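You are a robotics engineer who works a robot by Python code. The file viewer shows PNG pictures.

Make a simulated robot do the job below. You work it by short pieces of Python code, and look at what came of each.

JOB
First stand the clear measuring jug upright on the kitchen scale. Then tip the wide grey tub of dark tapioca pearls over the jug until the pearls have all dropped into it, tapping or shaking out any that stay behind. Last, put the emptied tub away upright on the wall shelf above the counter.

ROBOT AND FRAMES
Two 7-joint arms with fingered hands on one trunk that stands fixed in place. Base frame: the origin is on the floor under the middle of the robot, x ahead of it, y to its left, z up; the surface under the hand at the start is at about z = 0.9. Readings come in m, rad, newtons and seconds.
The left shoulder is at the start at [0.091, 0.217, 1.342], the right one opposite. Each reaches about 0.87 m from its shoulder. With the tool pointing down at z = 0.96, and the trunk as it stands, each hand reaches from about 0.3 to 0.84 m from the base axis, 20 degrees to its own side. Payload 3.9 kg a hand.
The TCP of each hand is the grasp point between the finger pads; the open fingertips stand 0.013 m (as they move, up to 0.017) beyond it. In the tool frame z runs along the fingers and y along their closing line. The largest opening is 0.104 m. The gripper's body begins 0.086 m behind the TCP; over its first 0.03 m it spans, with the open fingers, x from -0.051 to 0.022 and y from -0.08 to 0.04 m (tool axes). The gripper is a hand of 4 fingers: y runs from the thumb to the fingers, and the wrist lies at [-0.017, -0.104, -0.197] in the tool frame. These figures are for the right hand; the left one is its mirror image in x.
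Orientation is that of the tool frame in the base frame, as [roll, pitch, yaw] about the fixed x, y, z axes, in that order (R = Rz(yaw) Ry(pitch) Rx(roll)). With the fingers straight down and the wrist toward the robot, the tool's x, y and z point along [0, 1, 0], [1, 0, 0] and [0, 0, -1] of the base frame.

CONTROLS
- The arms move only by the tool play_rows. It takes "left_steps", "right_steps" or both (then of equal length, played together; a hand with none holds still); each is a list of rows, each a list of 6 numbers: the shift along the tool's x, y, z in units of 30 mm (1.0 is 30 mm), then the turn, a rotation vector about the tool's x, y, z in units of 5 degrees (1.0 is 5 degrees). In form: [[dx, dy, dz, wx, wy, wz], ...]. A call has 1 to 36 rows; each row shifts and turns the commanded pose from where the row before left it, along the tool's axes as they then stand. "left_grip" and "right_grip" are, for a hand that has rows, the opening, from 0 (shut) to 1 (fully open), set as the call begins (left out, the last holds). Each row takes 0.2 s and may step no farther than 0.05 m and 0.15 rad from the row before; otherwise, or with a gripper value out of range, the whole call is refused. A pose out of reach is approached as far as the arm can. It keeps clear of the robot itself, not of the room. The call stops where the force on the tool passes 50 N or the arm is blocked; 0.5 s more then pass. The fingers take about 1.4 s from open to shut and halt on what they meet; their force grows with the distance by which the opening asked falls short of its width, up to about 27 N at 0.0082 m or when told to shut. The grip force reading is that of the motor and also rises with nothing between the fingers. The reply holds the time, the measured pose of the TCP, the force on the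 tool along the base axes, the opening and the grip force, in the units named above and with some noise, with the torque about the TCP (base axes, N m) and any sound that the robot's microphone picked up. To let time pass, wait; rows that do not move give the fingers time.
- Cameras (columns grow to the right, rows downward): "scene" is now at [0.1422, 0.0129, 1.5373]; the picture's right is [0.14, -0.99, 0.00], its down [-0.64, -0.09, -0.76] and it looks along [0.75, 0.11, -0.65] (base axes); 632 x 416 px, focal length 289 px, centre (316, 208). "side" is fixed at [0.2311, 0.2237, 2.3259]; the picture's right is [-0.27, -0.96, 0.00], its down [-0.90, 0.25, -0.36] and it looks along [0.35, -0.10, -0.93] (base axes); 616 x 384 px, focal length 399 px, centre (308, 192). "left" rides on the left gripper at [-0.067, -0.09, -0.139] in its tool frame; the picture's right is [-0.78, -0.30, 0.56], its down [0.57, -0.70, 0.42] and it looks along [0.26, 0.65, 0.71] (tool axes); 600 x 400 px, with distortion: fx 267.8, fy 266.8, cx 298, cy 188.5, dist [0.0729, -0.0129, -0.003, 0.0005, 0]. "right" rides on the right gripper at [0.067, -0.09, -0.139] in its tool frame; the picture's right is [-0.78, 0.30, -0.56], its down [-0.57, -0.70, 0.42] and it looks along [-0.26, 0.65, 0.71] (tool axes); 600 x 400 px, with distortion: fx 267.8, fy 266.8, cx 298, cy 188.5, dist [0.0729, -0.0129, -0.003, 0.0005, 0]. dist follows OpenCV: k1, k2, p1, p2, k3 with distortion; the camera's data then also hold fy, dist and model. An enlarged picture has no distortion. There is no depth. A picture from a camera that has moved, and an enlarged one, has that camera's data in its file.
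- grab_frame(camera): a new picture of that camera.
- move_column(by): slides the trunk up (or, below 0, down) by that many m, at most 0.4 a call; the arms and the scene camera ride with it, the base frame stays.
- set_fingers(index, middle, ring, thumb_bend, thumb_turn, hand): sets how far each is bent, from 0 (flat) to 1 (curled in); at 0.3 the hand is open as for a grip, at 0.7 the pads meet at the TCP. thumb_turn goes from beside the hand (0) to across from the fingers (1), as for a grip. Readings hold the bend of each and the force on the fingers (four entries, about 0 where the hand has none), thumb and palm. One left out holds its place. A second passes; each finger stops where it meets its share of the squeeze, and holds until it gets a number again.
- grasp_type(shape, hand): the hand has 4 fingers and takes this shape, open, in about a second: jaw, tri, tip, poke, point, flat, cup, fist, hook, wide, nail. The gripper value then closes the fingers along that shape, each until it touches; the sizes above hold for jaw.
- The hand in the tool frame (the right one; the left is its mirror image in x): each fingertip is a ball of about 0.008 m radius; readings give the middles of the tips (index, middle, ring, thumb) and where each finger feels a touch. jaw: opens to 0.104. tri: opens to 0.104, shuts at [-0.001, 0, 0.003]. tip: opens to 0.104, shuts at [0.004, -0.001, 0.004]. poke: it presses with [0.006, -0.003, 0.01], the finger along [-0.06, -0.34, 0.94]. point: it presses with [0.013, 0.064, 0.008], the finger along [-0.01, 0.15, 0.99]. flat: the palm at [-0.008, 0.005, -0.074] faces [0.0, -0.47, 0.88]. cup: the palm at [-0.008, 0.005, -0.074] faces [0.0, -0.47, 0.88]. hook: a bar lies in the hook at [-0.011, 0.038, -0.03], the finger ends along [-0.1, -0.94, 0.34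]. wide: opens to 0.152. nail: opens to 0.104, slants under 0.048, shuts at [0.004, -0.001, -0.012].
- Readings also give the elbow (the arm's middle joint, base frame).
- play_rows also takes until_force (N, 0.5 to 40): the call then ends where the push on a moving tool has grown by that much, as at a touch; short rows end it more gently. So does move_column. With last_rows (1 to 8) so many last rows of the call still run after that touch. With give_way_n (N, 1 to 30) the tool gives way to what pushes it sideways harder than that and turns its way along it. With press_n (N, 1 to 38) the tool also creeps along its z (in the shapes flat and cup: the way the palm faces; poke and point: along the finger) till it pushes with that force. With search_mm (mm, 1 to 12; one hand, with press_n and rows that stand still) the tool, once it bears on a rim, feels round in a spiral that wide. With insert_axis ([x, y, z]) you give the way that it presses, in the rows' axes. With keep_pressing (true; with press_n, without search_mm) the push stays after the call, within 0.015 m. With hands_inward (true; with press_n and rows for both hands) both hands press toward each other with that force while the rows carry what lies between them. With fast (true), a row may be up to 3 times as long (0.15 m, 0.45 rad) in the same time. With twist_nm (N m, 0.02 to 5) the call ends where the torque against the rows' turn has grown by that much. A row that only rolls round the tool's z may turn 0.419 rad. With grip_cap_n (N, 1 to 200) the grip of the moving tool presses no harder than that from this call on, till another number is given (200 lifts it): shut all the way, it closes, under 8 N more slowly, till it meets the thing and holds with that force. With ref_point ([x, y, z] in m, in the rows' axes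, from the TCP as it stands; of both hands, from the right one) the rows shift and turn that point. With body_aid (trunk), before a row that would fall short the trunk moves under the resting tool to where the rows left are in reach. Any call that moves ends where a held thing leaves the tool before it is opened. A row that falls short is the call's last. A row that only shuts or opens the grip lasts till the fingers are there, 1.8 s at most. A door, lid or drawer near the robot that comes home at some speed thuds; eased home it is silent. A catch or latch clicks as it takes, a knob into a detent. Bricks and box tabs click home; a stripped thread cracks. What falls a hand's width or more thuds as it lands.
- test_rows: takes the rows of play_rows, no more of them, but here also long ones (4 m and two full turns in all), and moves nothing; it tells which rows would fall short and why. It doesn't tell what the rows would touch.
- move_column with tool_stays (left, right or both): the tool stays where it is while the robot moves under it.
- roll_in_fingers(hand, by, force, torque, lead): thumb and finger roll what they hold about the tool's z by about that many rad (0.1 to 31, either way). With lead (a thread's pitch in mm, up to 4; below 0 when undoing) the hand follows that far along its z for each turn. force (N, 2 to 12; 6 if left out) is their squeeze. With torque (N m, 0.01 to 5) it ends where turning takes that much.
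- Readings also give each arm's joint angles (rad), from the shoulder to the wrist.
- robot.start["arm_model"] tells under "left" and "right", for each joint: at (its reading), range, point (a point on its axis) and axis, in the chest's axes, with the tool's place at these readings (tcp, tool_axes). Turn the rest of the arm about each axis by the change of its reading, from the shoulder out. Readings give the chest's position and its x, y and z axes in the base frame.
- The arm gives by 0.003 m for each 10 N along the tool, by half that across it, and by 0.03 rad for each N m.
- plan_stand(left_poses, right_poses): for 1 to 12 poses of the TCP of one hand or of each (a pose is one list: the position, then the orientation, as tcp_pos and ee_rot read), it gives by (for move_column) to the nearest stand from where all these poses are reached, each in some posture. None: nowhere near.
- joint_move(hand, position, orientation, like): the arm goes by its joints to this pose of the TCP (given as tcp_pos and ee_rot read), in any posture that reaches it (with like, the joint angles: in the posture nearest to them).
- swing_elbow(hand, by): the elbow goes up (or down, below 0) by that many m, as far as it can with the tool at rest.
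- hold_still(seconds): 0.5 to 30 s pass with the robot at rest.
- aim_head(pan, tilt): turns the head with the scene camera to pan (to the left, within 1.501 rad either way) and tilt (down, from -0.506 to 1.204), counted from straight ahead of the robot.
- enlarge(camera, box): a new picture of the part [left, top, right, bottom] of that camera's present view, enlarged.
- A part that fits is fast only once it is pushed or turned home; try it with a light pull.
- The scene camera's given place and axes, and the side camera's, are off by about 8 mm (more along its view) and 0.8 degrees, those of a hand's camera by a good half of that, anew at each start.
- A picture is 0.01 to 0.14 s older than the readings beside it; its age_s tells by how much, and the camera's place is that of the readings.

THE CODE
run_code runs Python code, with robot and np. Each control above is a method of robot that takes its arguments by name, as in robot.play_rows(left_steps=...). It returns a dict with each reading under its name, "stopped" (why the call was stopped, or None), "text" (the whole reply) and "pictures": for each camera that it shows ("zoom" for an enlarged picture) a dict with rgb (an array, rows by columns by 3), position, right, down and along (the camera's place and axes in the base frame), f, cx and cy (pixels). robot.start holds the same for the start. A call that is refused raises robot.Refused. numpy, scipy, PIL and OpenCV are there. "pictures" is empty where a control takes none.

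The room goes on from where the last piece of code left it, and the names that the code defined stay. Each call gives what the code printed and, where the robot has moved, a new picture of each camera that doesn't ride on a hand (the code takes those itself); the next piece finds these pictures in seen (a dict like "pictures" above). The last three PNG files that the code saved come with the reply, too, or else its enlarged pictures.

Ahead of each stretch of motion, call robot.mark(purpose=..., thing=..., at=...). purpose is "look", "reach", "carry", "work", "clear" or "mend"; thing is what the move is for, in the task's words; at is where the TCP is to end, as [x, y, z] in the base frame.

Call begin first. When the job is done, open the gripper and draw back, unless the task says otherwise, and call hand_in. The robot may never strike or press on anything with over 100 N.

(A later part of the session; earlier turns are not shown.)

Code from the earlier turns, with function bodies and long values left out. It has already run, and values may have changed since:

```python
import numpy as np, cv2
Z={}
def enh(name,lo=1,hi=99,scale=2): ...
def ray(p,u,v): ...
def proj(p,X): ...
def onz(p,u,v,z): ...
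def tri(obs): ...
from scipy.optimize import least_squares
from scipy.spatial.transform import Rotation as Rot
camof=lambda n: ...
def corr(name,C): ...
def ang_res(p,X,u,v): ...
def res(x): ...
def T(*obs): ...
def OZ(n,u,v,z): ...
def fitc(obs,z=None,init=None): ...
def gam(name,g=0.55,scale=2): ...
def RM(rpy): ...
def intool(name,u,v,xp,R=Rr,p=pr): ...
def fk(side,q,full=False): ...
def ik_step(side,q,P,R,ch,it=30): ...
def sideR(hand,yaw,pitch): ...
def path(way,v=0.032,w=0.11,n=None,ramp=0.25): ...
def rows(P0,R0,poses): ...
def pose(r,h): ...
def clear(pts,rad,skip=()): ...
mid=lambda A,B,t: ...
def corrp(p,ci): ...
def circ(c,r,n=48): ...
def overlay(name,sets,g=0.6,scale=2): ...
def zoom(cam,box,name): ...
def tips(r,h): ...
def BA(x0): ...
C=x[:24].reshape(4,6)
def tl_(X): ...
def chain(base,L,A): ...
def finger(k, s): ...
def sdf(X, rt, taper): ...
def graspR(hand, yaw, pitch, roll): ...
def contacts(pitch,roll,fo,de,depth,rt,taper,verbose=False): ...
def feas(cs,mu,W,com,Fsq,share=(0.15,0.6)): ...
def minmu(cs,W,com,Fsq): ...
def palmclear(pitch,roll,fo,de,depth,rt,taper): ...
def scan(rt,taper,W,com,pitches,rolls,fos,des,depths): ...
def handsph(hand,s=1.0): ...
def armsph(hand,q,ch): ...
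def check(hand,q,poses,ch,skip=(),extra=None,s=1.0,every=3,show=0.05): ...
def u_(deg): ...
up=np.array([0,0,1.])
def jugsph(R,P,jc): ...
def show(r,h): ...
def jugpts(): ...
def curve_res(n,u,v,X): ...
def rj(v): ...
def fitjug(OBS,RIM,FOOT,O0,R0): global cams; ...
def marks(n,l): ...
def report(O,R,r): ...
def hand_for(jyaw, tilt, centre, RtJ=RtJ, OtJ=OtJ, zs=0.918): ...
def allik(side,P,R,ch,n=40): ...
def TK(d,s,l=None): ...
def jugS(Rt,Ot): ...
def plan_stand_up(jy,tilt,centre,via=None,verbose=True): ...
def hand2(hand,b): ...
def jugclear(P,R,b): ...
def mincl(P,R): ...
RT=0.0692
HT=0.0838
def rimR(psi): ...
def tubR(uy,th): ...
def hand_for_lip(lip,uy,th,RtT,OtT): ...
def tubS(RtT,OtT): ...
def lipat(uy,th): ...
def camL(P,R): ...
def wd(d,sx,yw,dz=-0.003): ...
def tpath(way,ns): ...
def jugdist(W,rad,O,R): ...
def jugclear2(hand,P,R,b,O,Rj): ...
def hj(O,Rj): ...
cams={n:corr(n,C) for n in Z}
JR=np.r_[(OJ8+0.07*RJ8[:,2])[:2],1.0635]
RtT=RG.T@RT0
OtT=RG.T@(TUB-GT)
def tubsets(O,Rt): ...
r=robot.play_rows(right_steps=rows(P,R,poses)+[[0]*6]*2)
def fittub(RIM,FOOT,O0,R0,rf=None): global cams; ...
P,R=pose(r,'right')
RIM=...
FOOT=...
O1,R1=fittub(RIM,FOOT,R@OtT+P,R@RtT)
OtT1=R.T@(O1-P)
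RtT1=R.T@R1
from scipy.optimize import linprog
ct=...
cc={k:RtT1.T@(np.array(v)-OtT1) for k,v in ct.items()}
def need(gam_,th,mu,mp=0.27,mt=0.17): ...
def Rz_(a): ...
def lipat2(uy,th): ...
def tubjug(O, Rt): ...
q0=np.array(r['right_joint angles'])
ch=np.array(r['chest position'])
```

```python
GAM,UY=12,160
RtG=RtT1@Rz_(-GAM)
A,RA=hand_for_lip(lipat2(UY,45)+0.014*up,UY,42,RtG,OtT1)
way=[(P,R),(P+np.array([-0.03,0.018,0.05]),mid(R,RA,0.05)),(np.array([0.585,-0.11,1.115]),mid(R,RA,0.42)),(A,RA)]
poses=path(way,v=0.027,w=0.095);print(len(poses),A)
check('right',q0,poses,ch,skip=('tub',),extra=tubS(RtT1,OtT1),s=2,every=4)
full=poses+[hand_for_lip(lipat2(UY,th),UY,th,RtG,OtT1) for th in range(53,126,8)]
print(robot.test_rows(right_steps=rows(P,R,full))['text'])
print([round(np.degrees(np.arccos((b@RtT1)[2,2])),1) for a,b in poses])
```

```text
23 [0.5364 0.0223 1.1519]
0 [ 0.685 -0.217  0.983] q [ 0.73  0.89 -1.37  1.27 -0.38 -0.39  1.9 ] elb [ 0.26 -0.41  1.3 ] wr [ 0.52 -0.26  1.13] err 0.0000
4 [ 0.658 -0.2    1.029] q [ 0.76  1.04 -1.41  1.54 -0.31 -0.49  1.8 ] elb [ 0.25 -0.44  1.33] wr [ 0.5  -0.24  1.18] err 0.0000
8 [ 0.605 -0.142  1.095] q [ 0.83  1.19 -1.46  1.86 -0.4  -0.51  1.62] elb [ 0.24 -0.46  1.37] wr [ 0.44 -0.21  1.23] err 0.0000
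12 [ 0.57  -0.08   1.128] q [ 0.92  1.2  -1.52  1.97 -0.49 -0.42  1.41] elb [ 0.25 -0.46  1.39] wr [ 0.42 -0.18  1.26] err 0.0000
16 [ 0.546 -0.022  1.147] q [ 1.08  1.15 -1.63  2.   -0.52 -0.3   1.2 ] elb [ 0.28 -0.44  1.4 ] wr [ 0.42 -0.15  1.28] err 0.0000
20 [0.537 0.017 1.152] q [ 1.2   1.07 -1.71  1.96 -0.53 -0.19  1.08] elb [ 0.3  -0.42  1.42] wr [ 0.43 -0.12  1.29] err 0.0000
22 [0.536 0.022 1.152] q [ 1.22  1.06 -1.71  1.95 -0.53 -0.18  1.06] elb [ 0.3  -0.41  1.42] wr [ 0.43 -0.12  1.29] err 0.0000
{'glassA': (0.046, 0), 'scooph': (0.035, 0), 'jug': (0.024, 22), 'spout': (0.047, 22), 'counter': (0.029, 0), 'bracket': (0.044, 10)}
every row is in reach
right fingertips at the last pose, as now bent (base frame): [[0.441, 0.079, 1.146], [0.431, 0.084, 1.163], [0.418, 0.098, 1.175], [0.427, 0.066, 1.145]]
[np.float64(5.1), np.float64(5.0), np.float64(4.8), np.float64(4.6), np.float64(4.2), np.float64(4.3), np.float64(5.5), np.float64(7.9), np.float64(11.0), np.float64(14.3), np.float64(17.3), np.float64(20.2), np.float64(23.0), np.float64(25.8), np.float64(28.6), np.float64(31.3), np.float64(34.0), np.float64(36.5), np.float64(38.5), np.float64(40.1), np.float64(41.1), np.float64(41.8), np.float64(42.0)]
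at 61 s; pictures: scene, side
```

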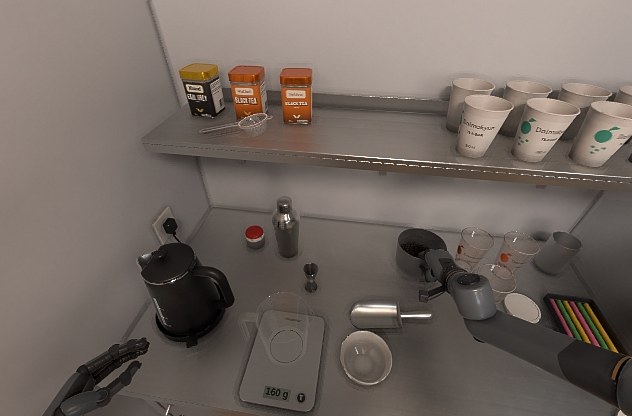

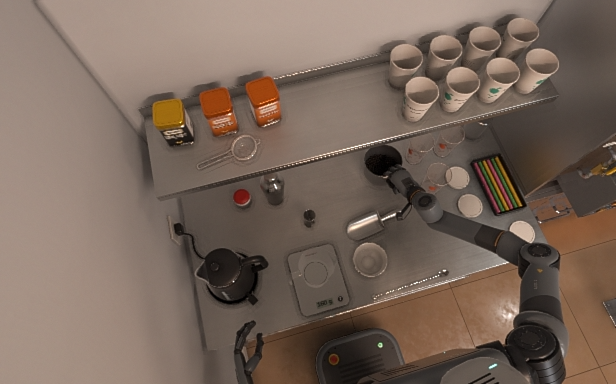

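```python
robot.mark(purpose='carry',thing='wide grey tub of tapioca pearls',at=[float(a) for a in A])
r=robot.play_rows(right_steps=rows(P,R,poses))
show(r,'right')
P,R=pose(r,'right')
Oe,Re=R@OtT1+P,R@RtT1
jr=[(circ(JR,0.0597,60),(255,0,0))]
zoom('right',[200,70,420,290],'r65');overlay('r65',tubsets(Oe,Re)+jr,0.6)
c=proj(corr('s64',C)|dict(),Oe)
def boxof(cam,X,h):
    p=robot.grab_frame(camera=cam)['pictures'][cam];u,v=proj(p,X)[0];H,W=p['rgb'].shape[:2]
    w=h*W/H;u=np.clip(u,w,W-w);v=np.clip(v,h,H-h)
    return [int(u-w),int(v-h),int(u+w),int(v+h)]
zoom('side',boxof('side',(Oe+JR)/2,36),'d65');overlay('d65',tubsets(Oe,Re)+jr,0.6)
zoom('left',boxof('left',(Oe+JR)/2,75),'l65');overlay('l65',tubsets(Oe,Re)+jr,0.6)
```

```text
t 66.4 stopped None
  tcp_pos [0.5339, 0.0216, 1.151]
  ee_rot [2.893, 0.728, 3.073]
  ft_force [0.9, -0.2, -4.9]
  torque [-0.33, 0.1, -0.03]
  width 0.0038
  gripper_force 16.8
  bend [0.58, 0.6, 0.55, 0.76, 0.99]
  finger forces [7.7, 5.3, 4.5, 0.1, 16.2, 0.1]
  fingertips [[0.009, 0.0232, 0.0034], [-0.0104, 0.0208, 0.0052], [-0.0317, 0.0269, -0.0005], [0.008, 0.0109, -0.0102]]
  joint angles [1.237, 1.061, -1.733, 1.939, -0.592, -0.18, 1.138]
  elbow [0.3062, -0.4146, 1.4239]
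  right_touch [[0.0121, 0.0314, -0.0308], [-0.0126, 0.0146, 0.0027], [-0.0339, 0.0225, -0.0013], [0.0041, 0.0149, -0.0023]]
  chest [-0.0006, -0.0006, 1.4303]
at 67 s; pictures: scene, side, r65.png, d65.png, l65.png
```

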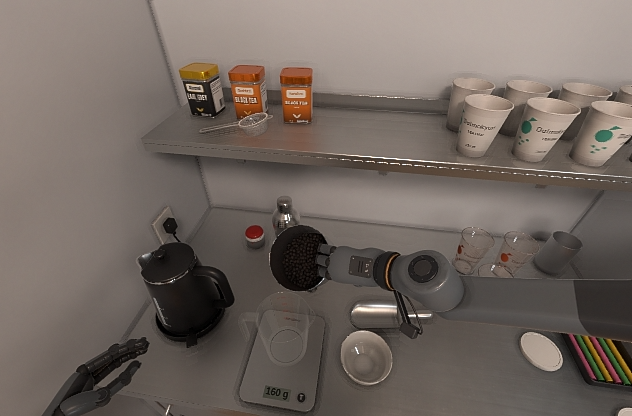

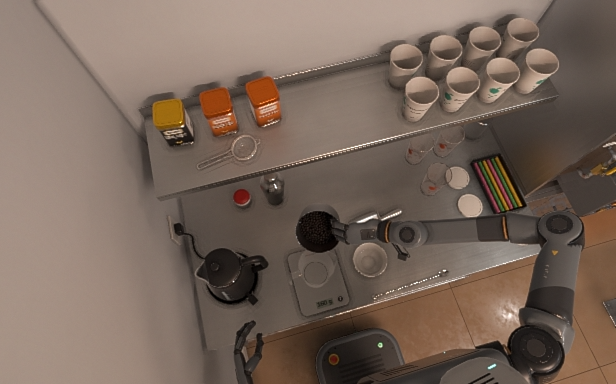

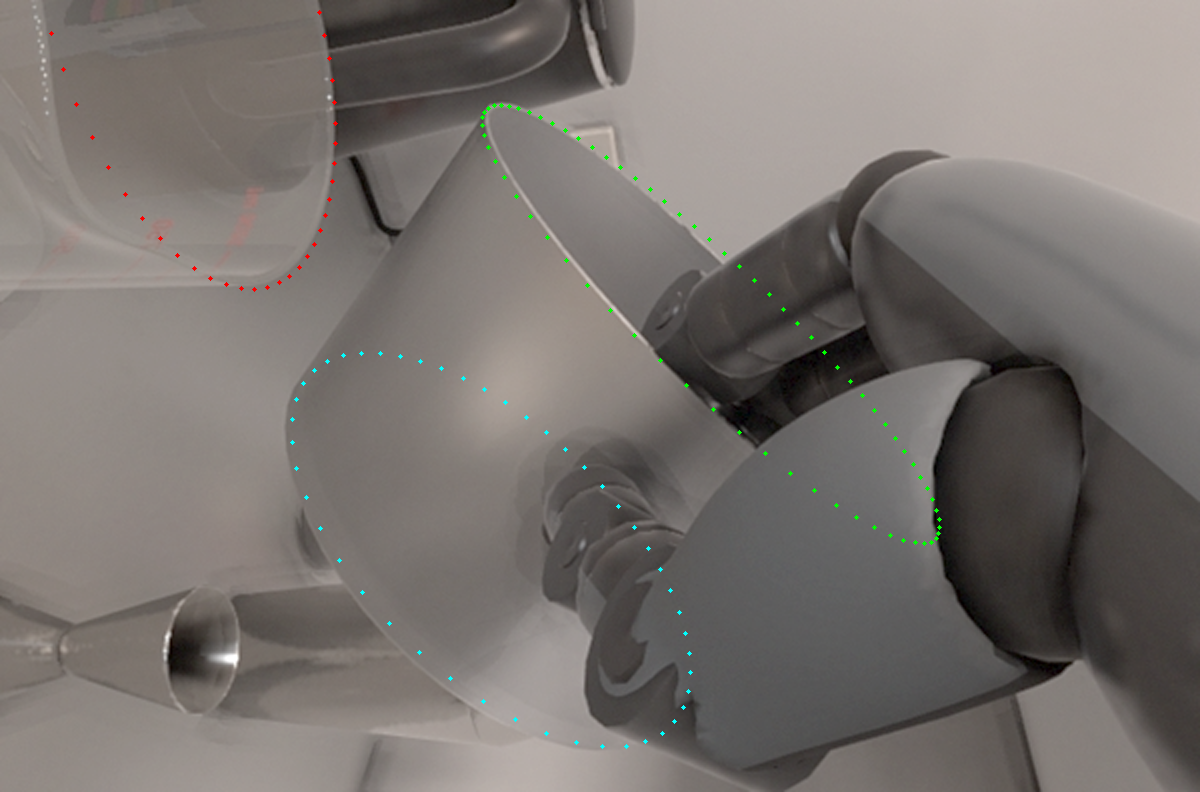

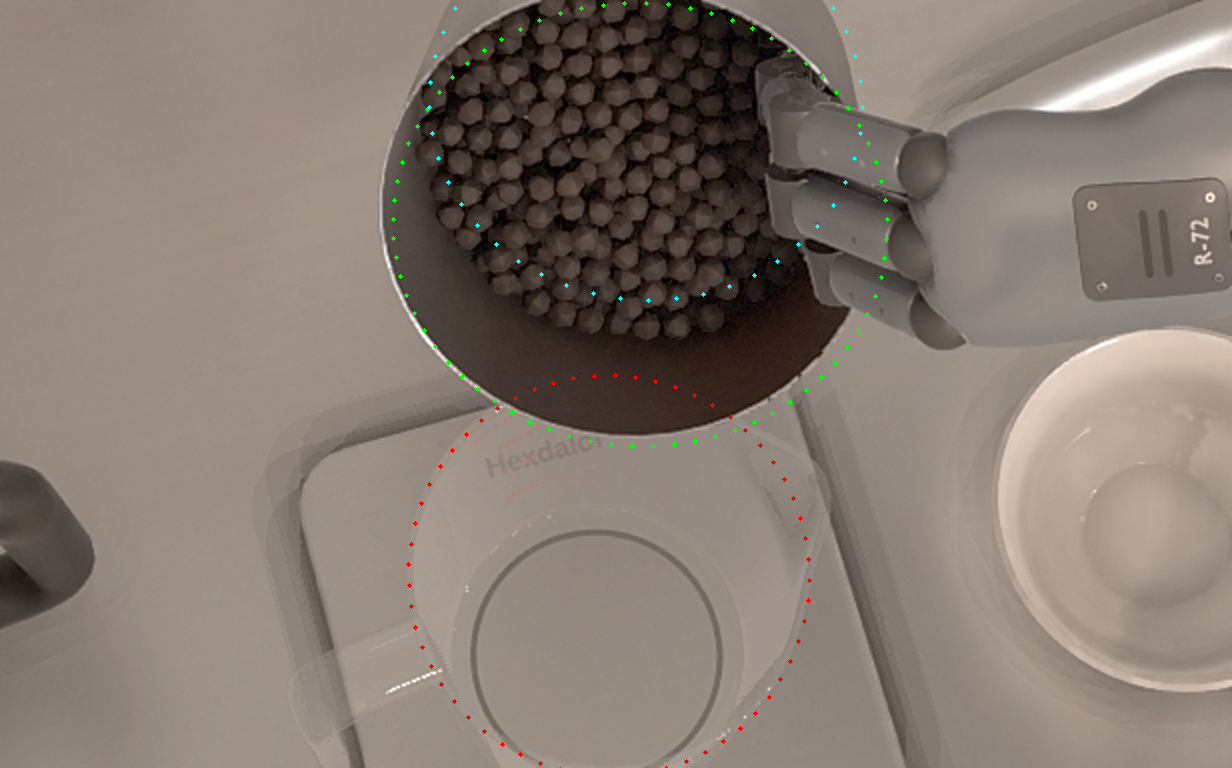

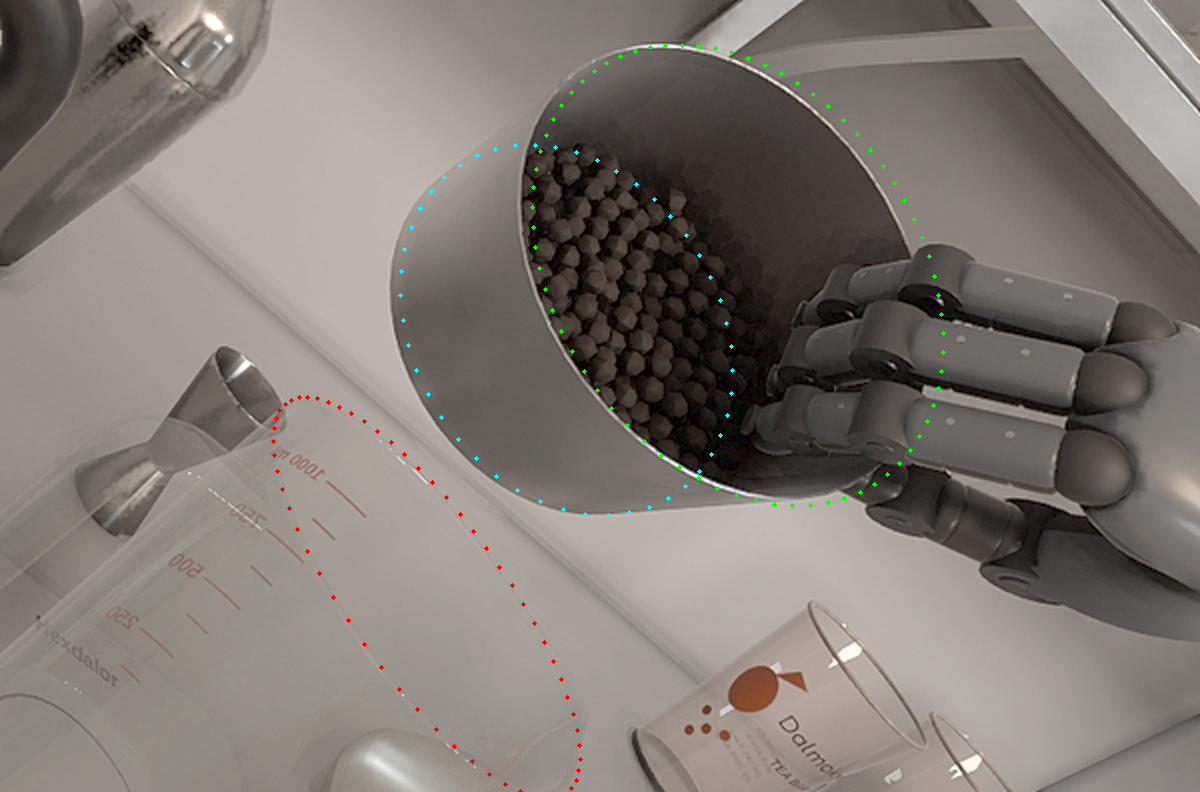

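```python
RIM=[('r65',*a) for a in [(497,104),(486,122),(503,165),(545,228),(595,288),(640,337),(712,404),(540,119),(600,160),(660,207),(722,260)]]+[('d65',*a) for a in [(510,5),(440,62),(402,120),(382,205),(395,285),(440,355),(498,406),(570,430),(640,435),(720,422),(790,386),(848,315),(815,67),(745,15)]]+[('l65',*a) for a in [(660,43),(590,62),(540,112),(519,195),(535,290),(590,383),(660,453),(730,490),(790,499),(850,487),(735,59),(810,108),(870,175),(908,250)]]
FOOT=[('r65',*a) for a in [(286,430),(305,515),(350,600),(410,667),(480,716),(560,745)]]+[('l65',*a) for a in [(420,195),(391,290),(410,375),(460,450),(540,505),(600,516)]]
O2,R2=fittub(RIM,FOOT,Oe,Re,rf=0.0655)
print(O2,Oe,R2[:,2],Re[:,2],'tilt',np.degrees(np.arccos(R2[2,2])),'dir',np.degrees(np.arctan2(R2[1,2],R2[0,2])))
O2b,R2b=fittub([a for a in RIM if a[0]!='r65'],[a for a in FOOT if a[0]!='r65'],Oe,Re,rf=0.0655)
print(O2b,R2b[:,2],'tilt',np.degrees(np.arccos(R2b[2,2])))
OtT2=R.T@(O2-P);RtT2=R.T@R2;print(OtT2,RtT2)
def lowlip(O,Rt):
    X=circ((0,0,0),RT,360)@Rt.T+O;return X[np.argmin(X[:,2])]
L=lowlip(O2,R2);print('lip',L,'along,across,h',(L-JR)@u_(UY),(L-JR)@u_(UY+90),L[2]-JR[2],'gap',tubjug(O2,R2))
zoom('scene',boxof('scene',(Oe+JR)/2,60),'s65');overlay('s65',tubsets(O2,R2)+jr,0.6)
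```

```text
res [ 1.9  0.7 -0.2 -0.5 -0.9 -1.1 -1.8  1.   0.6  1.   2.   2.6  1.   0.5  0.4  0.6  0.   0.8 -0.6 -1.5 -1.2 -0.7 -1.2  0.6  0.7 -0.1 -0.6  0.1  0.7
  1.2  0.5  1.3  1.9  1.7  1.8 -0.1 -0.7 -0.7 -0.9 -0.6  0.5  1.9  2.2  1.4 -0.1 -1.8 -1.4 -1.2 -1.1 -0.8 -0.8  0. ] rf 0.0644
[0.53   0.1077 1.1732] [0.526  0.106  1.1748] [-0.6002  0.2379  0.7637] [-0.6318  0.2301  0.7402] tilt 40.21250001105309 dir 158.37950431267606
res [ 2.3  0.8  0.4  0.6  1.1  0.8  1.8  0.4 -0.5 -0.3 -0.  -0.9  0.1  0.3  0.1 -0.5 -0.1  0.1  0.4 -0.5  0.5  1.3  1.5  2.2  0.1 -0.6 -0.5 -0.5 -2.
 -1.6 -1.3 -1.1 -0.5 -0.2  0. ] rf 0.0644
[0.5307 0.1073 1.1725] [-0.6078  0.2386  0.7574] tilt 40.76460014258354
[-0.0074  0.0887 -0.0013] [[ 0.9988 -0.0007 -0.0489]
 [ 0.0205 -0.9021  0.4311]
 [-0.0445 -0.4316 -0.901 ]]
lip [0.4808 0.127  1.1285] along,across,h -0.025548843118851264 -0.0028618037213380427 0.06498366878864958 gap 0.018907097086836664
at 67 s; pictures: s65.png
```

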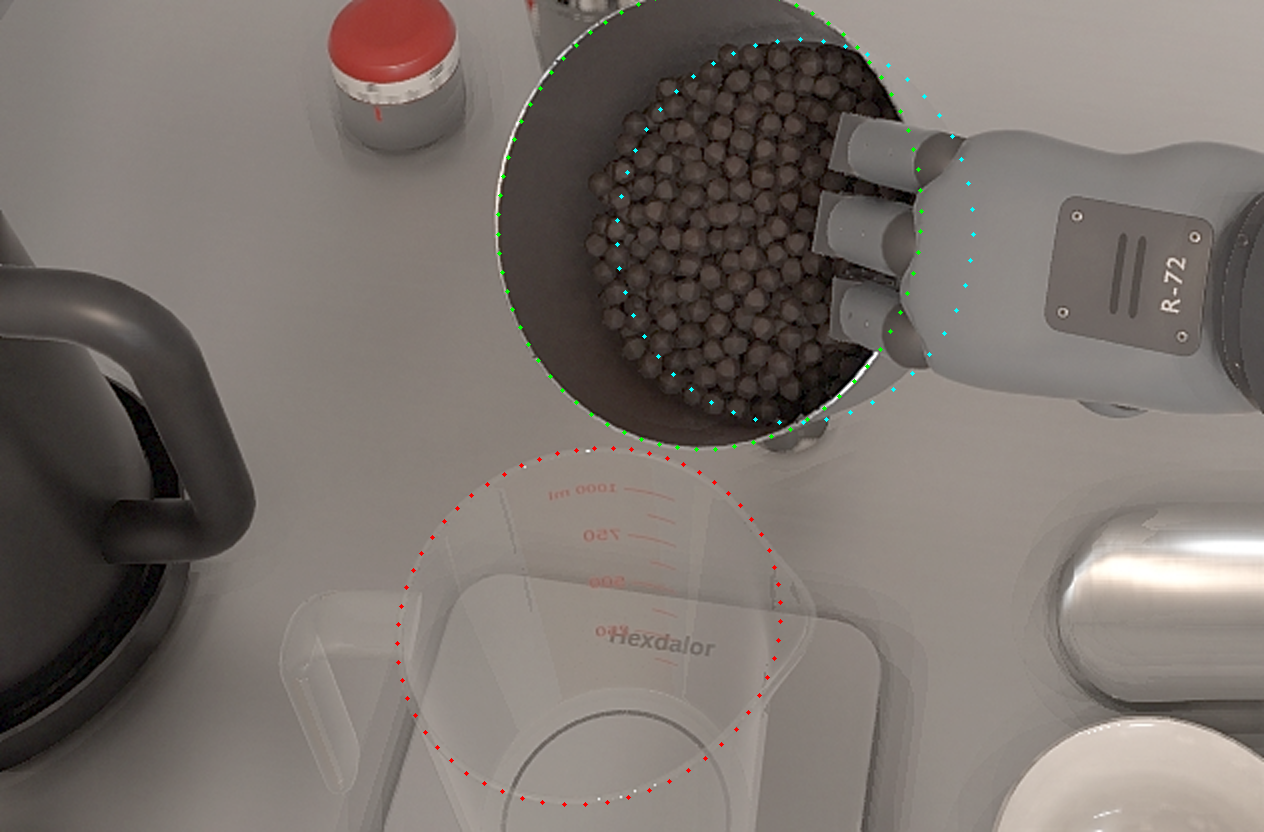

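```python
def relaim(R,Rt):
    z=Rt[:,2];return R.T@tubR(np.degrees(np.arctan2(z[1],z[0])),np.degrees(np.arccos(z[2])))
RtG=relaim(R,R2);OtG=OtT2.copy()
def lip3(th):
    back=np.interp(th,[45,60,75,90,120],[0.024,0.019,0.018,0.019,0.016]);h=np.interp(th,[40,50,60,75,90,120],[0.065,0.048,0.035,0.020,0.009,0.006])
    return JR-back*u_(UY)+h*up
def pourpose(th):return hand_for_lip(lip3(th),UY,th,RtG,OtG)
way=[(P,R),pourpose(50),pourpose(60)]
poses=tpath(way,[5,7])
print([round(tubjug(b@OtG+a,b@RtG),4) for a,b in poses])
robot.mark(purpose='work',thing='tip the tub of tapioca pearls over the measuring jug',at=[float(a) for a in pourpose(115)[0]])
r=robot.play_rows(right_steps=rows(P,R,poses))
show(r,'right')
def look(k,which='dls'):
    global P,R,Oe,Re
    P,R=pose(r,'right');Oe,Re=R@OtG+P,R@RtG
    c=(Oe+JR)/2
    sets=[(circ((0,0,0),RT,36)@Re.T+Oe,(0,255,0)),(circ(JR,0.0597,30),(255,0,0))]
    if 'd' in which:zoom('side',boxof('side',c,42),'d%d'%k);overlay('d%d'%k,sets,0.6)
    if 'l' in which:zoom('left',boxof('left',c-0.02*up,85),'l%d'%k);overlay('l%d'%k,sets,0.6)
    if 's' in which:zoom('scene',boxof('scene',c-0.05*up,90),'s%d'%k);overlay('s%d'%k,sets,0.6)
    if 'r' in which:zoom('right',[170,40,420,290],'r%d'%k);overlay('r%d'%k,sets,0.6)
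look(66)
```

```text
[np.float64(0.0187), np.float64(0.018), np.float64(0.017), np.float64(0.0161), np.float64(0.0153), np.float64(0.0148), np.float64(0.0141), np.float64(0.0136), np.float64(0.0131), np.float64(0.0126), np.float64(0.0123), np.float64(0.0122)]
t 69.5 stopped None
  tcp_pos [0.5187, 0.0276, 1.1505]
  ee_rot [3.095, 1.047, -3.019]
  ft_force [-0.8, 0.5, -5.1]
  torque [-0.34, 0.11, -0.02]
  width 0.0033
  gripper_force 14.4
  bend [0.58, 0.58, 0.52, 0.76, 1.0]
  finger forces [6.5, 3.3, 6.2, 0.1, 11.7, 0.1]
  fingertips [[0.009, 0.0232, 0.0034], [-0.0111, 0.0229, 0.0034], [-0.0314, 0.032, 0.001], [0.0078, 0.0121, -0.0099]]
  joint angles [1.271, 1.007, -1.873, 2.009, -0.742, -0.49, 0.963]
  elbow [0.3145, -0.4041, 1.4198]
  right_touch [[0.0114, 0.0323, -0.0316], [-0.0137, 0.0178, 0.0023], [-0.0349, 0.0288, -0.0009], [0.0047, 0.0159, -0.0041]]
  chest [0.0015, 0.0012, 1.4346]
at 71 s; pictures: scene, side, d66.png, l66.png, s66.png
```

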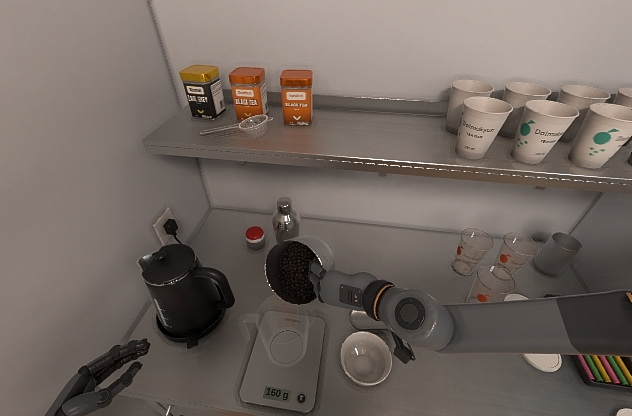

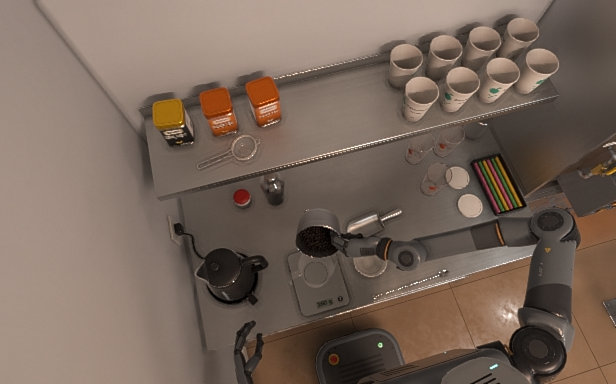

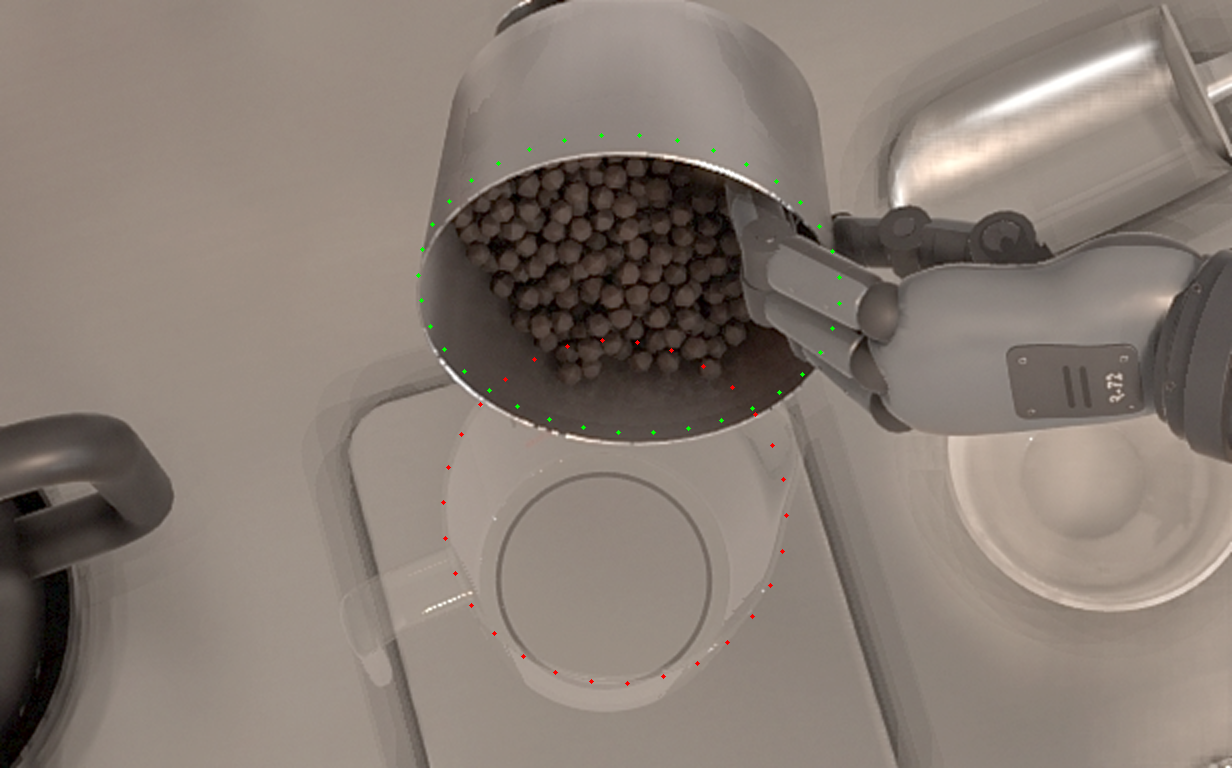

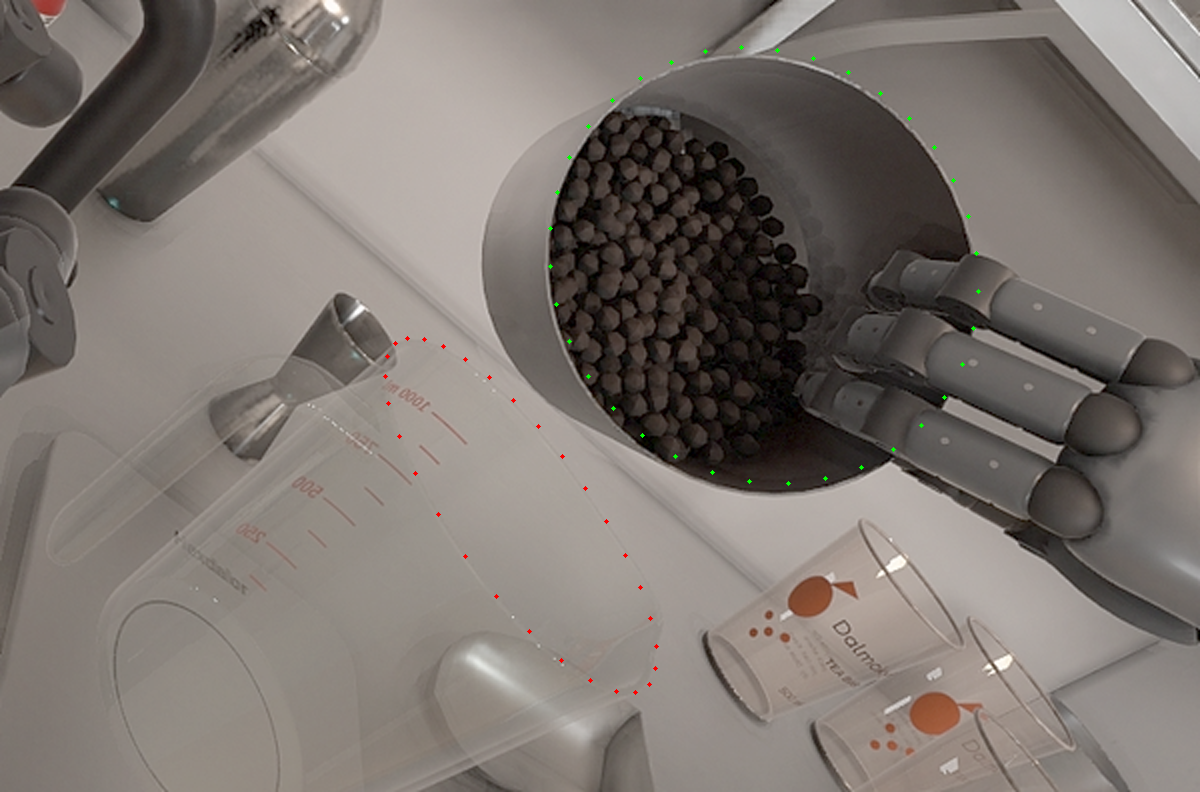

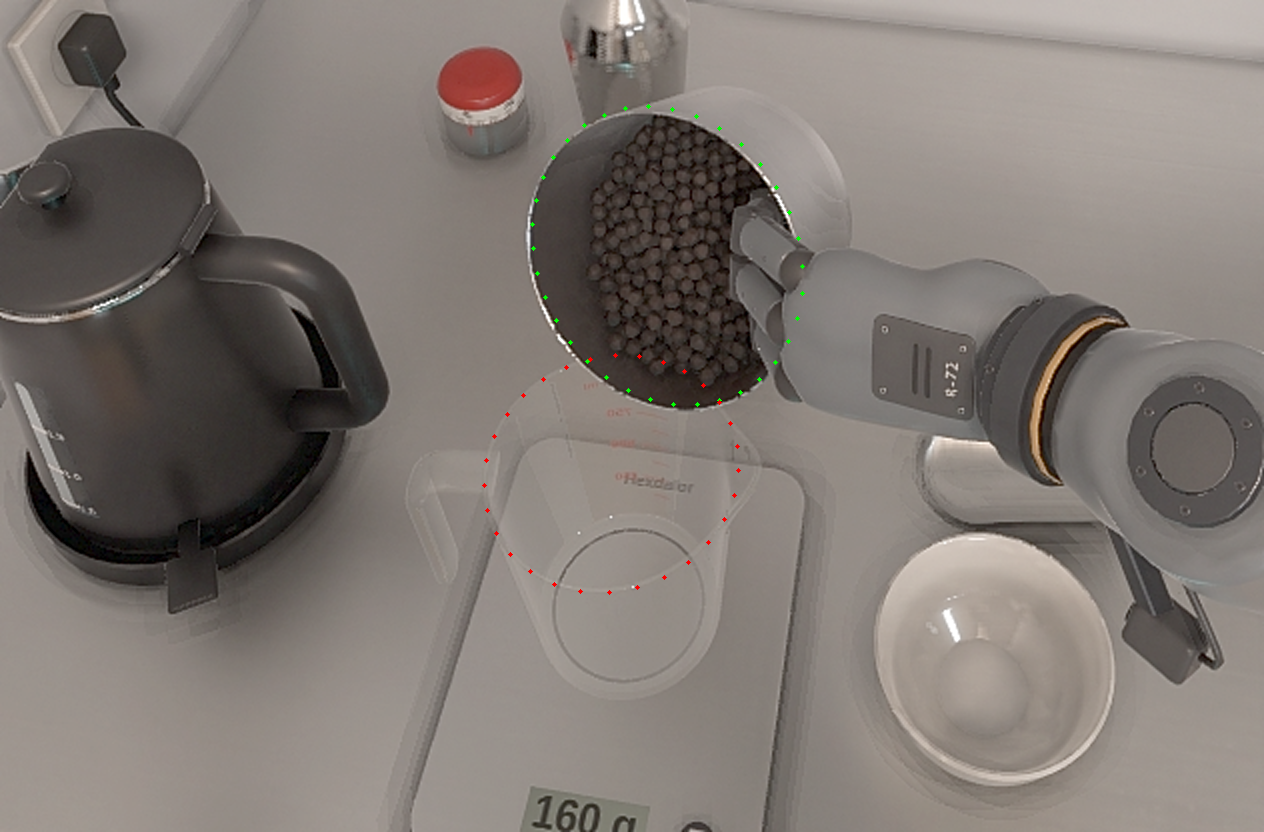

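```python
RIM=[('d66',*a) for a in [(640,154),(560,164),(490,192),(445,228),(418,295),(432,347),(480,399),(550,430),(640,442),(720,430),(780,402),(720,168),(780,198)]]+[('l66',*a) for a in [(740,55),(670,71),(610,110),(565,180),(549,265),(565,345),(610,415),(670,462),(730,487),(790,492),(850,480),(810,63),(880,102),(935,165),(968,240)]]+[('s66',*a) for a in [(640,112),(580,131),(540,180),(528,240),(545,310),(590,370),(640,402),(690,408),(740,395),(700,121),(760,168),(790,225)]]
FOOT=[('l66',*a) for a in [(520,155),(490,210),(482,265),(500,340),(550,400)]]+[('s66',*a) for a in [(730,87),(790,110),(835,165),(851,220)]]+[('d66',*a) for a in [(465,75),(520,22),(740,20),(800,75)]]
O3,R3=fittub(RIM,FOOT,Oe,Re,rf=0.0655)
print(O3,Oe,R3[:,2],Re[:,2],'tilt',np.degrees(np.arccos(R3[2,2])),'dir',np.degrees(np.arctan2(R3[1,2],R3[0,2])))
print('in tool',R.T@(O3-P),R.T@R3[:,2],'before',OtG,RtG[:,2])
L=lowlip(O3,R3);print('lip',L,'along,across,h',(L-JR)@u_(UY),(L-JR)@u_(UY+90),L[2]-JR[2],'gap',tubjug(O3,R3))
zoom('right',[170,40,420,290],'r66');overlay('r66',tubsets(O3,R3)+jr,0.6)
zoom('left',boxof('left',(O3+JR)/2-0.02*up,85),'l67');overlay('l67',tubsets(O3,R3)+jr,0.6)
```

```text
res [-0.6 -1.4 -1.2 -0.3  0.7  0.7  0.6 -0.2 -0.2 -0.1 -0.  -0.5 -0.5 -0.7 -0.5  0.  -0.3  0.1  0.2 -0.3 -0.8 -0.3 -0.3 -0.1 -0.7 -2.2 -3.4 -2.7  1.7
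  1.1  0.  -0.6 -1.3 -1.7 -1.  -2.1 -1.8  3.3  2.3  0.5 -1.7 -1.4 -1.  -0.5 -1.  -0.9 -0.7 -1.5 -1.  -2.1 -1.3 -1.3 -2.3  0. ] rf 0.0644
[0.5024 0.1158 1.1587] [0.5069 0.1154 1.1596] [-0.8313  0.2683  0.4868] [-0.814   0.2913  0.5026] tilt 60.87079577047318 dir 162.112558415019
in tool [-0.0044  0.0898 -0.0045] [-0.0253  0.4108 -0.9114] before [-0.0074  0.0887 -0.0013] [-0.0489  0.4311 -0.901 ]
lip [0.4704 0.1261 1.0982] along,across,h -0.016083885145409434 0.0015046437801343403 0.03470944767439654 gap 0.011457329676261858
at 72 s; pictures: r66.png, l67.png
```

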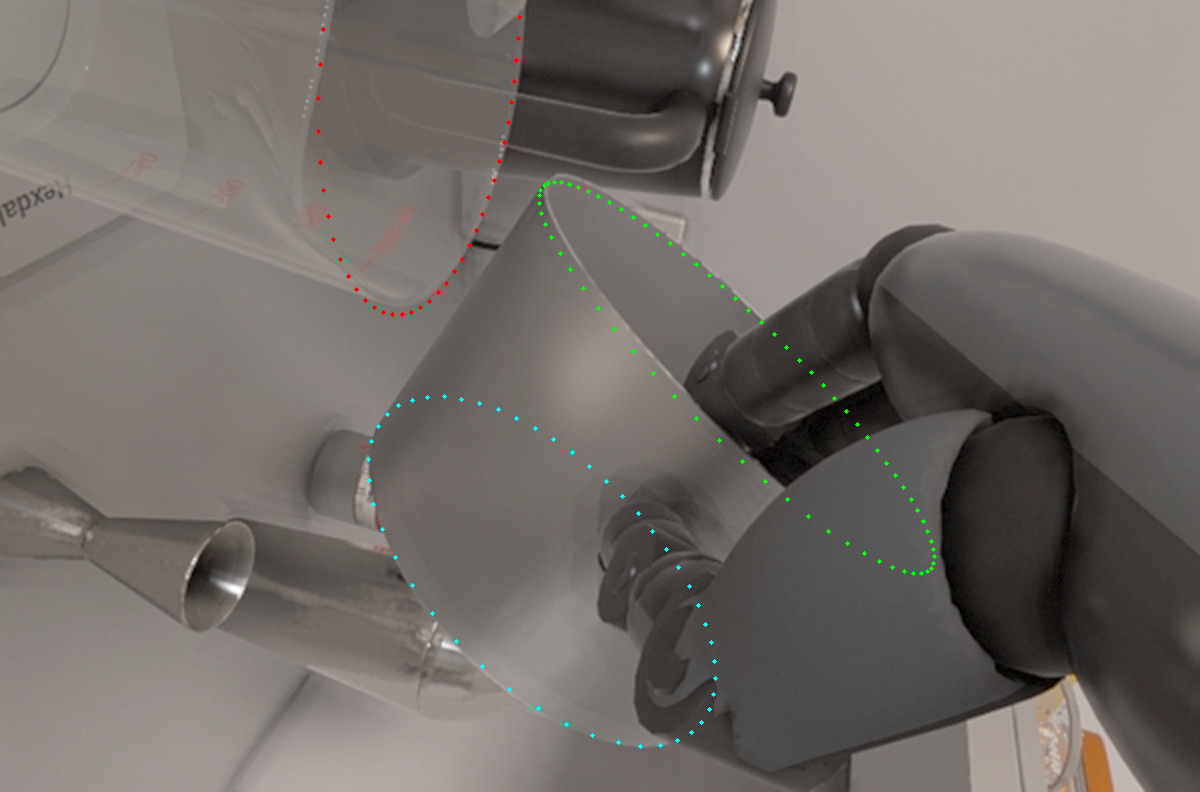

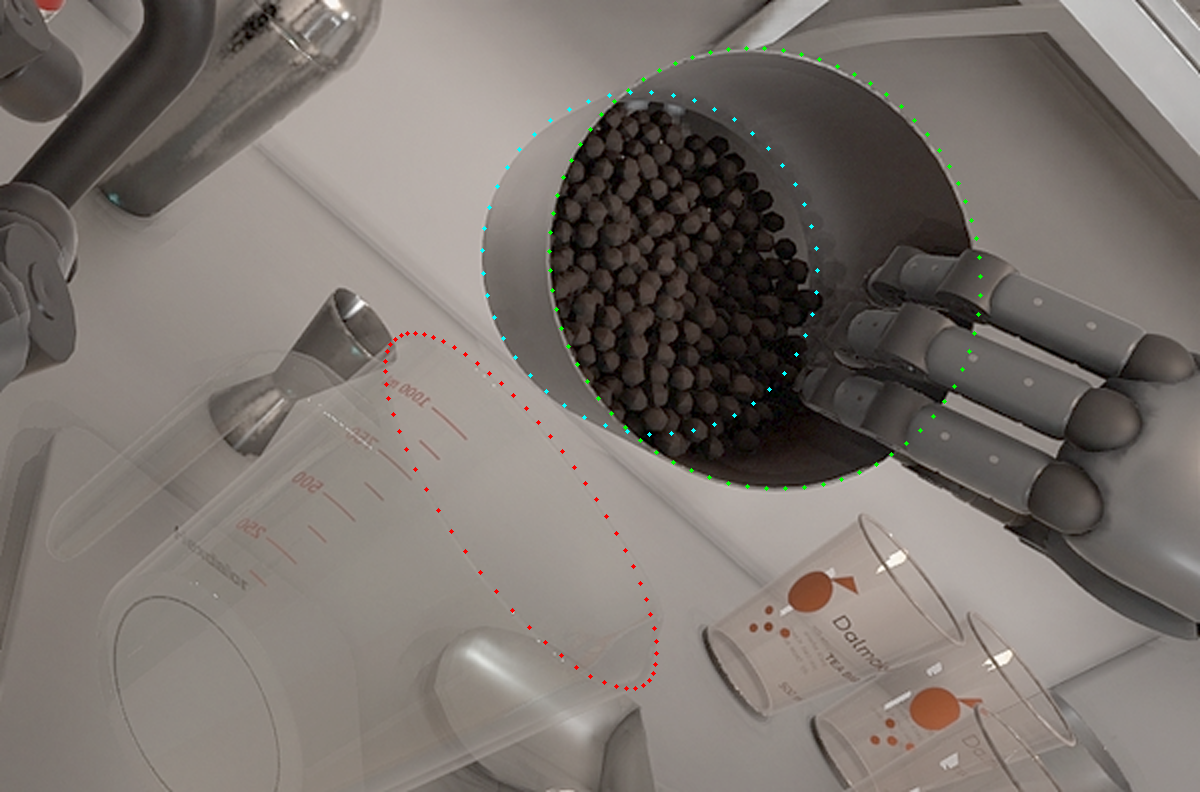

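```python
RtG=relaim(R,R3);OtG=R.T@(O3-P)
def lip3(th):
    back=np.interp(th,[60,75,90,120],[0.016,0.016,0.018,0.016]);h=np.interp(th,[60,75,90,120],[0.035,0.019,0.008,0.005])
    return JR-back*u_(UY)+h*up
way=[(P,R),pourpose(69),pourpose(77)]
poses=tpath(way,[6,8])
print([round(tubjug(b@OtG+a,b@RtG),4) for a,b in poses])
r=robot.play_rows(right_steps=rows(P,R,poses))
show(r,'right')
look(68)
```

```text
[np.float64(0.0115), np.float64(0.0112), np.float64(0.0109), np.float64(0.0106), np.float64(0.0105), np.float64(0.0103), np.float64(0.0101), np.float64(0.0099), np.float64(0.0097), np.float64(0.0096), np.float64(0.0096), np.float64(0.0095), np.float64(0.0095), np.float64(0.0095)]
t 74.4 stopped None
  tcp_pos [0.4976, 0.0331, 1.1516]
  ee_rot [-2.776, 1.279, -2.675]
  ft_force [-0.7, -0.3, -4.8]
  torque [-0.36, 0.14, 0.0]
  width 0.0038
  gripper_force 15.7
  bend [0.58, 0.6, 0.55, 0.76, 0.99]
  finger forces [5.4, 6.4, 5.6, 0.0, 14.8, 0.0]
  fingertips [[0.009, 0.0232, 0.0034], [-0.0108, 0.0211, 0.0036], [-0.0317, 0.0278, 0.0002], [0.0095, 0.0123, -0.0104]]
  joint angles [1.271, 0.902, -1.984, 2.061, -0.771, -0.848, 0.733]
  elbow [0.3303, -0.3769, 1.4061]
  right_touch [[0.0098, 0.0175, 0.0021], [-0.013, 0.0159, 0.0018], [-0.0338, 0.0228, -0.0019], [0.0038, 0.0158, -0.003]]
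  chest [0.0009, 0.0004, 1.4354]
at 75 s; pictures: scene, side, d68.png, l68.png, s68.png
```

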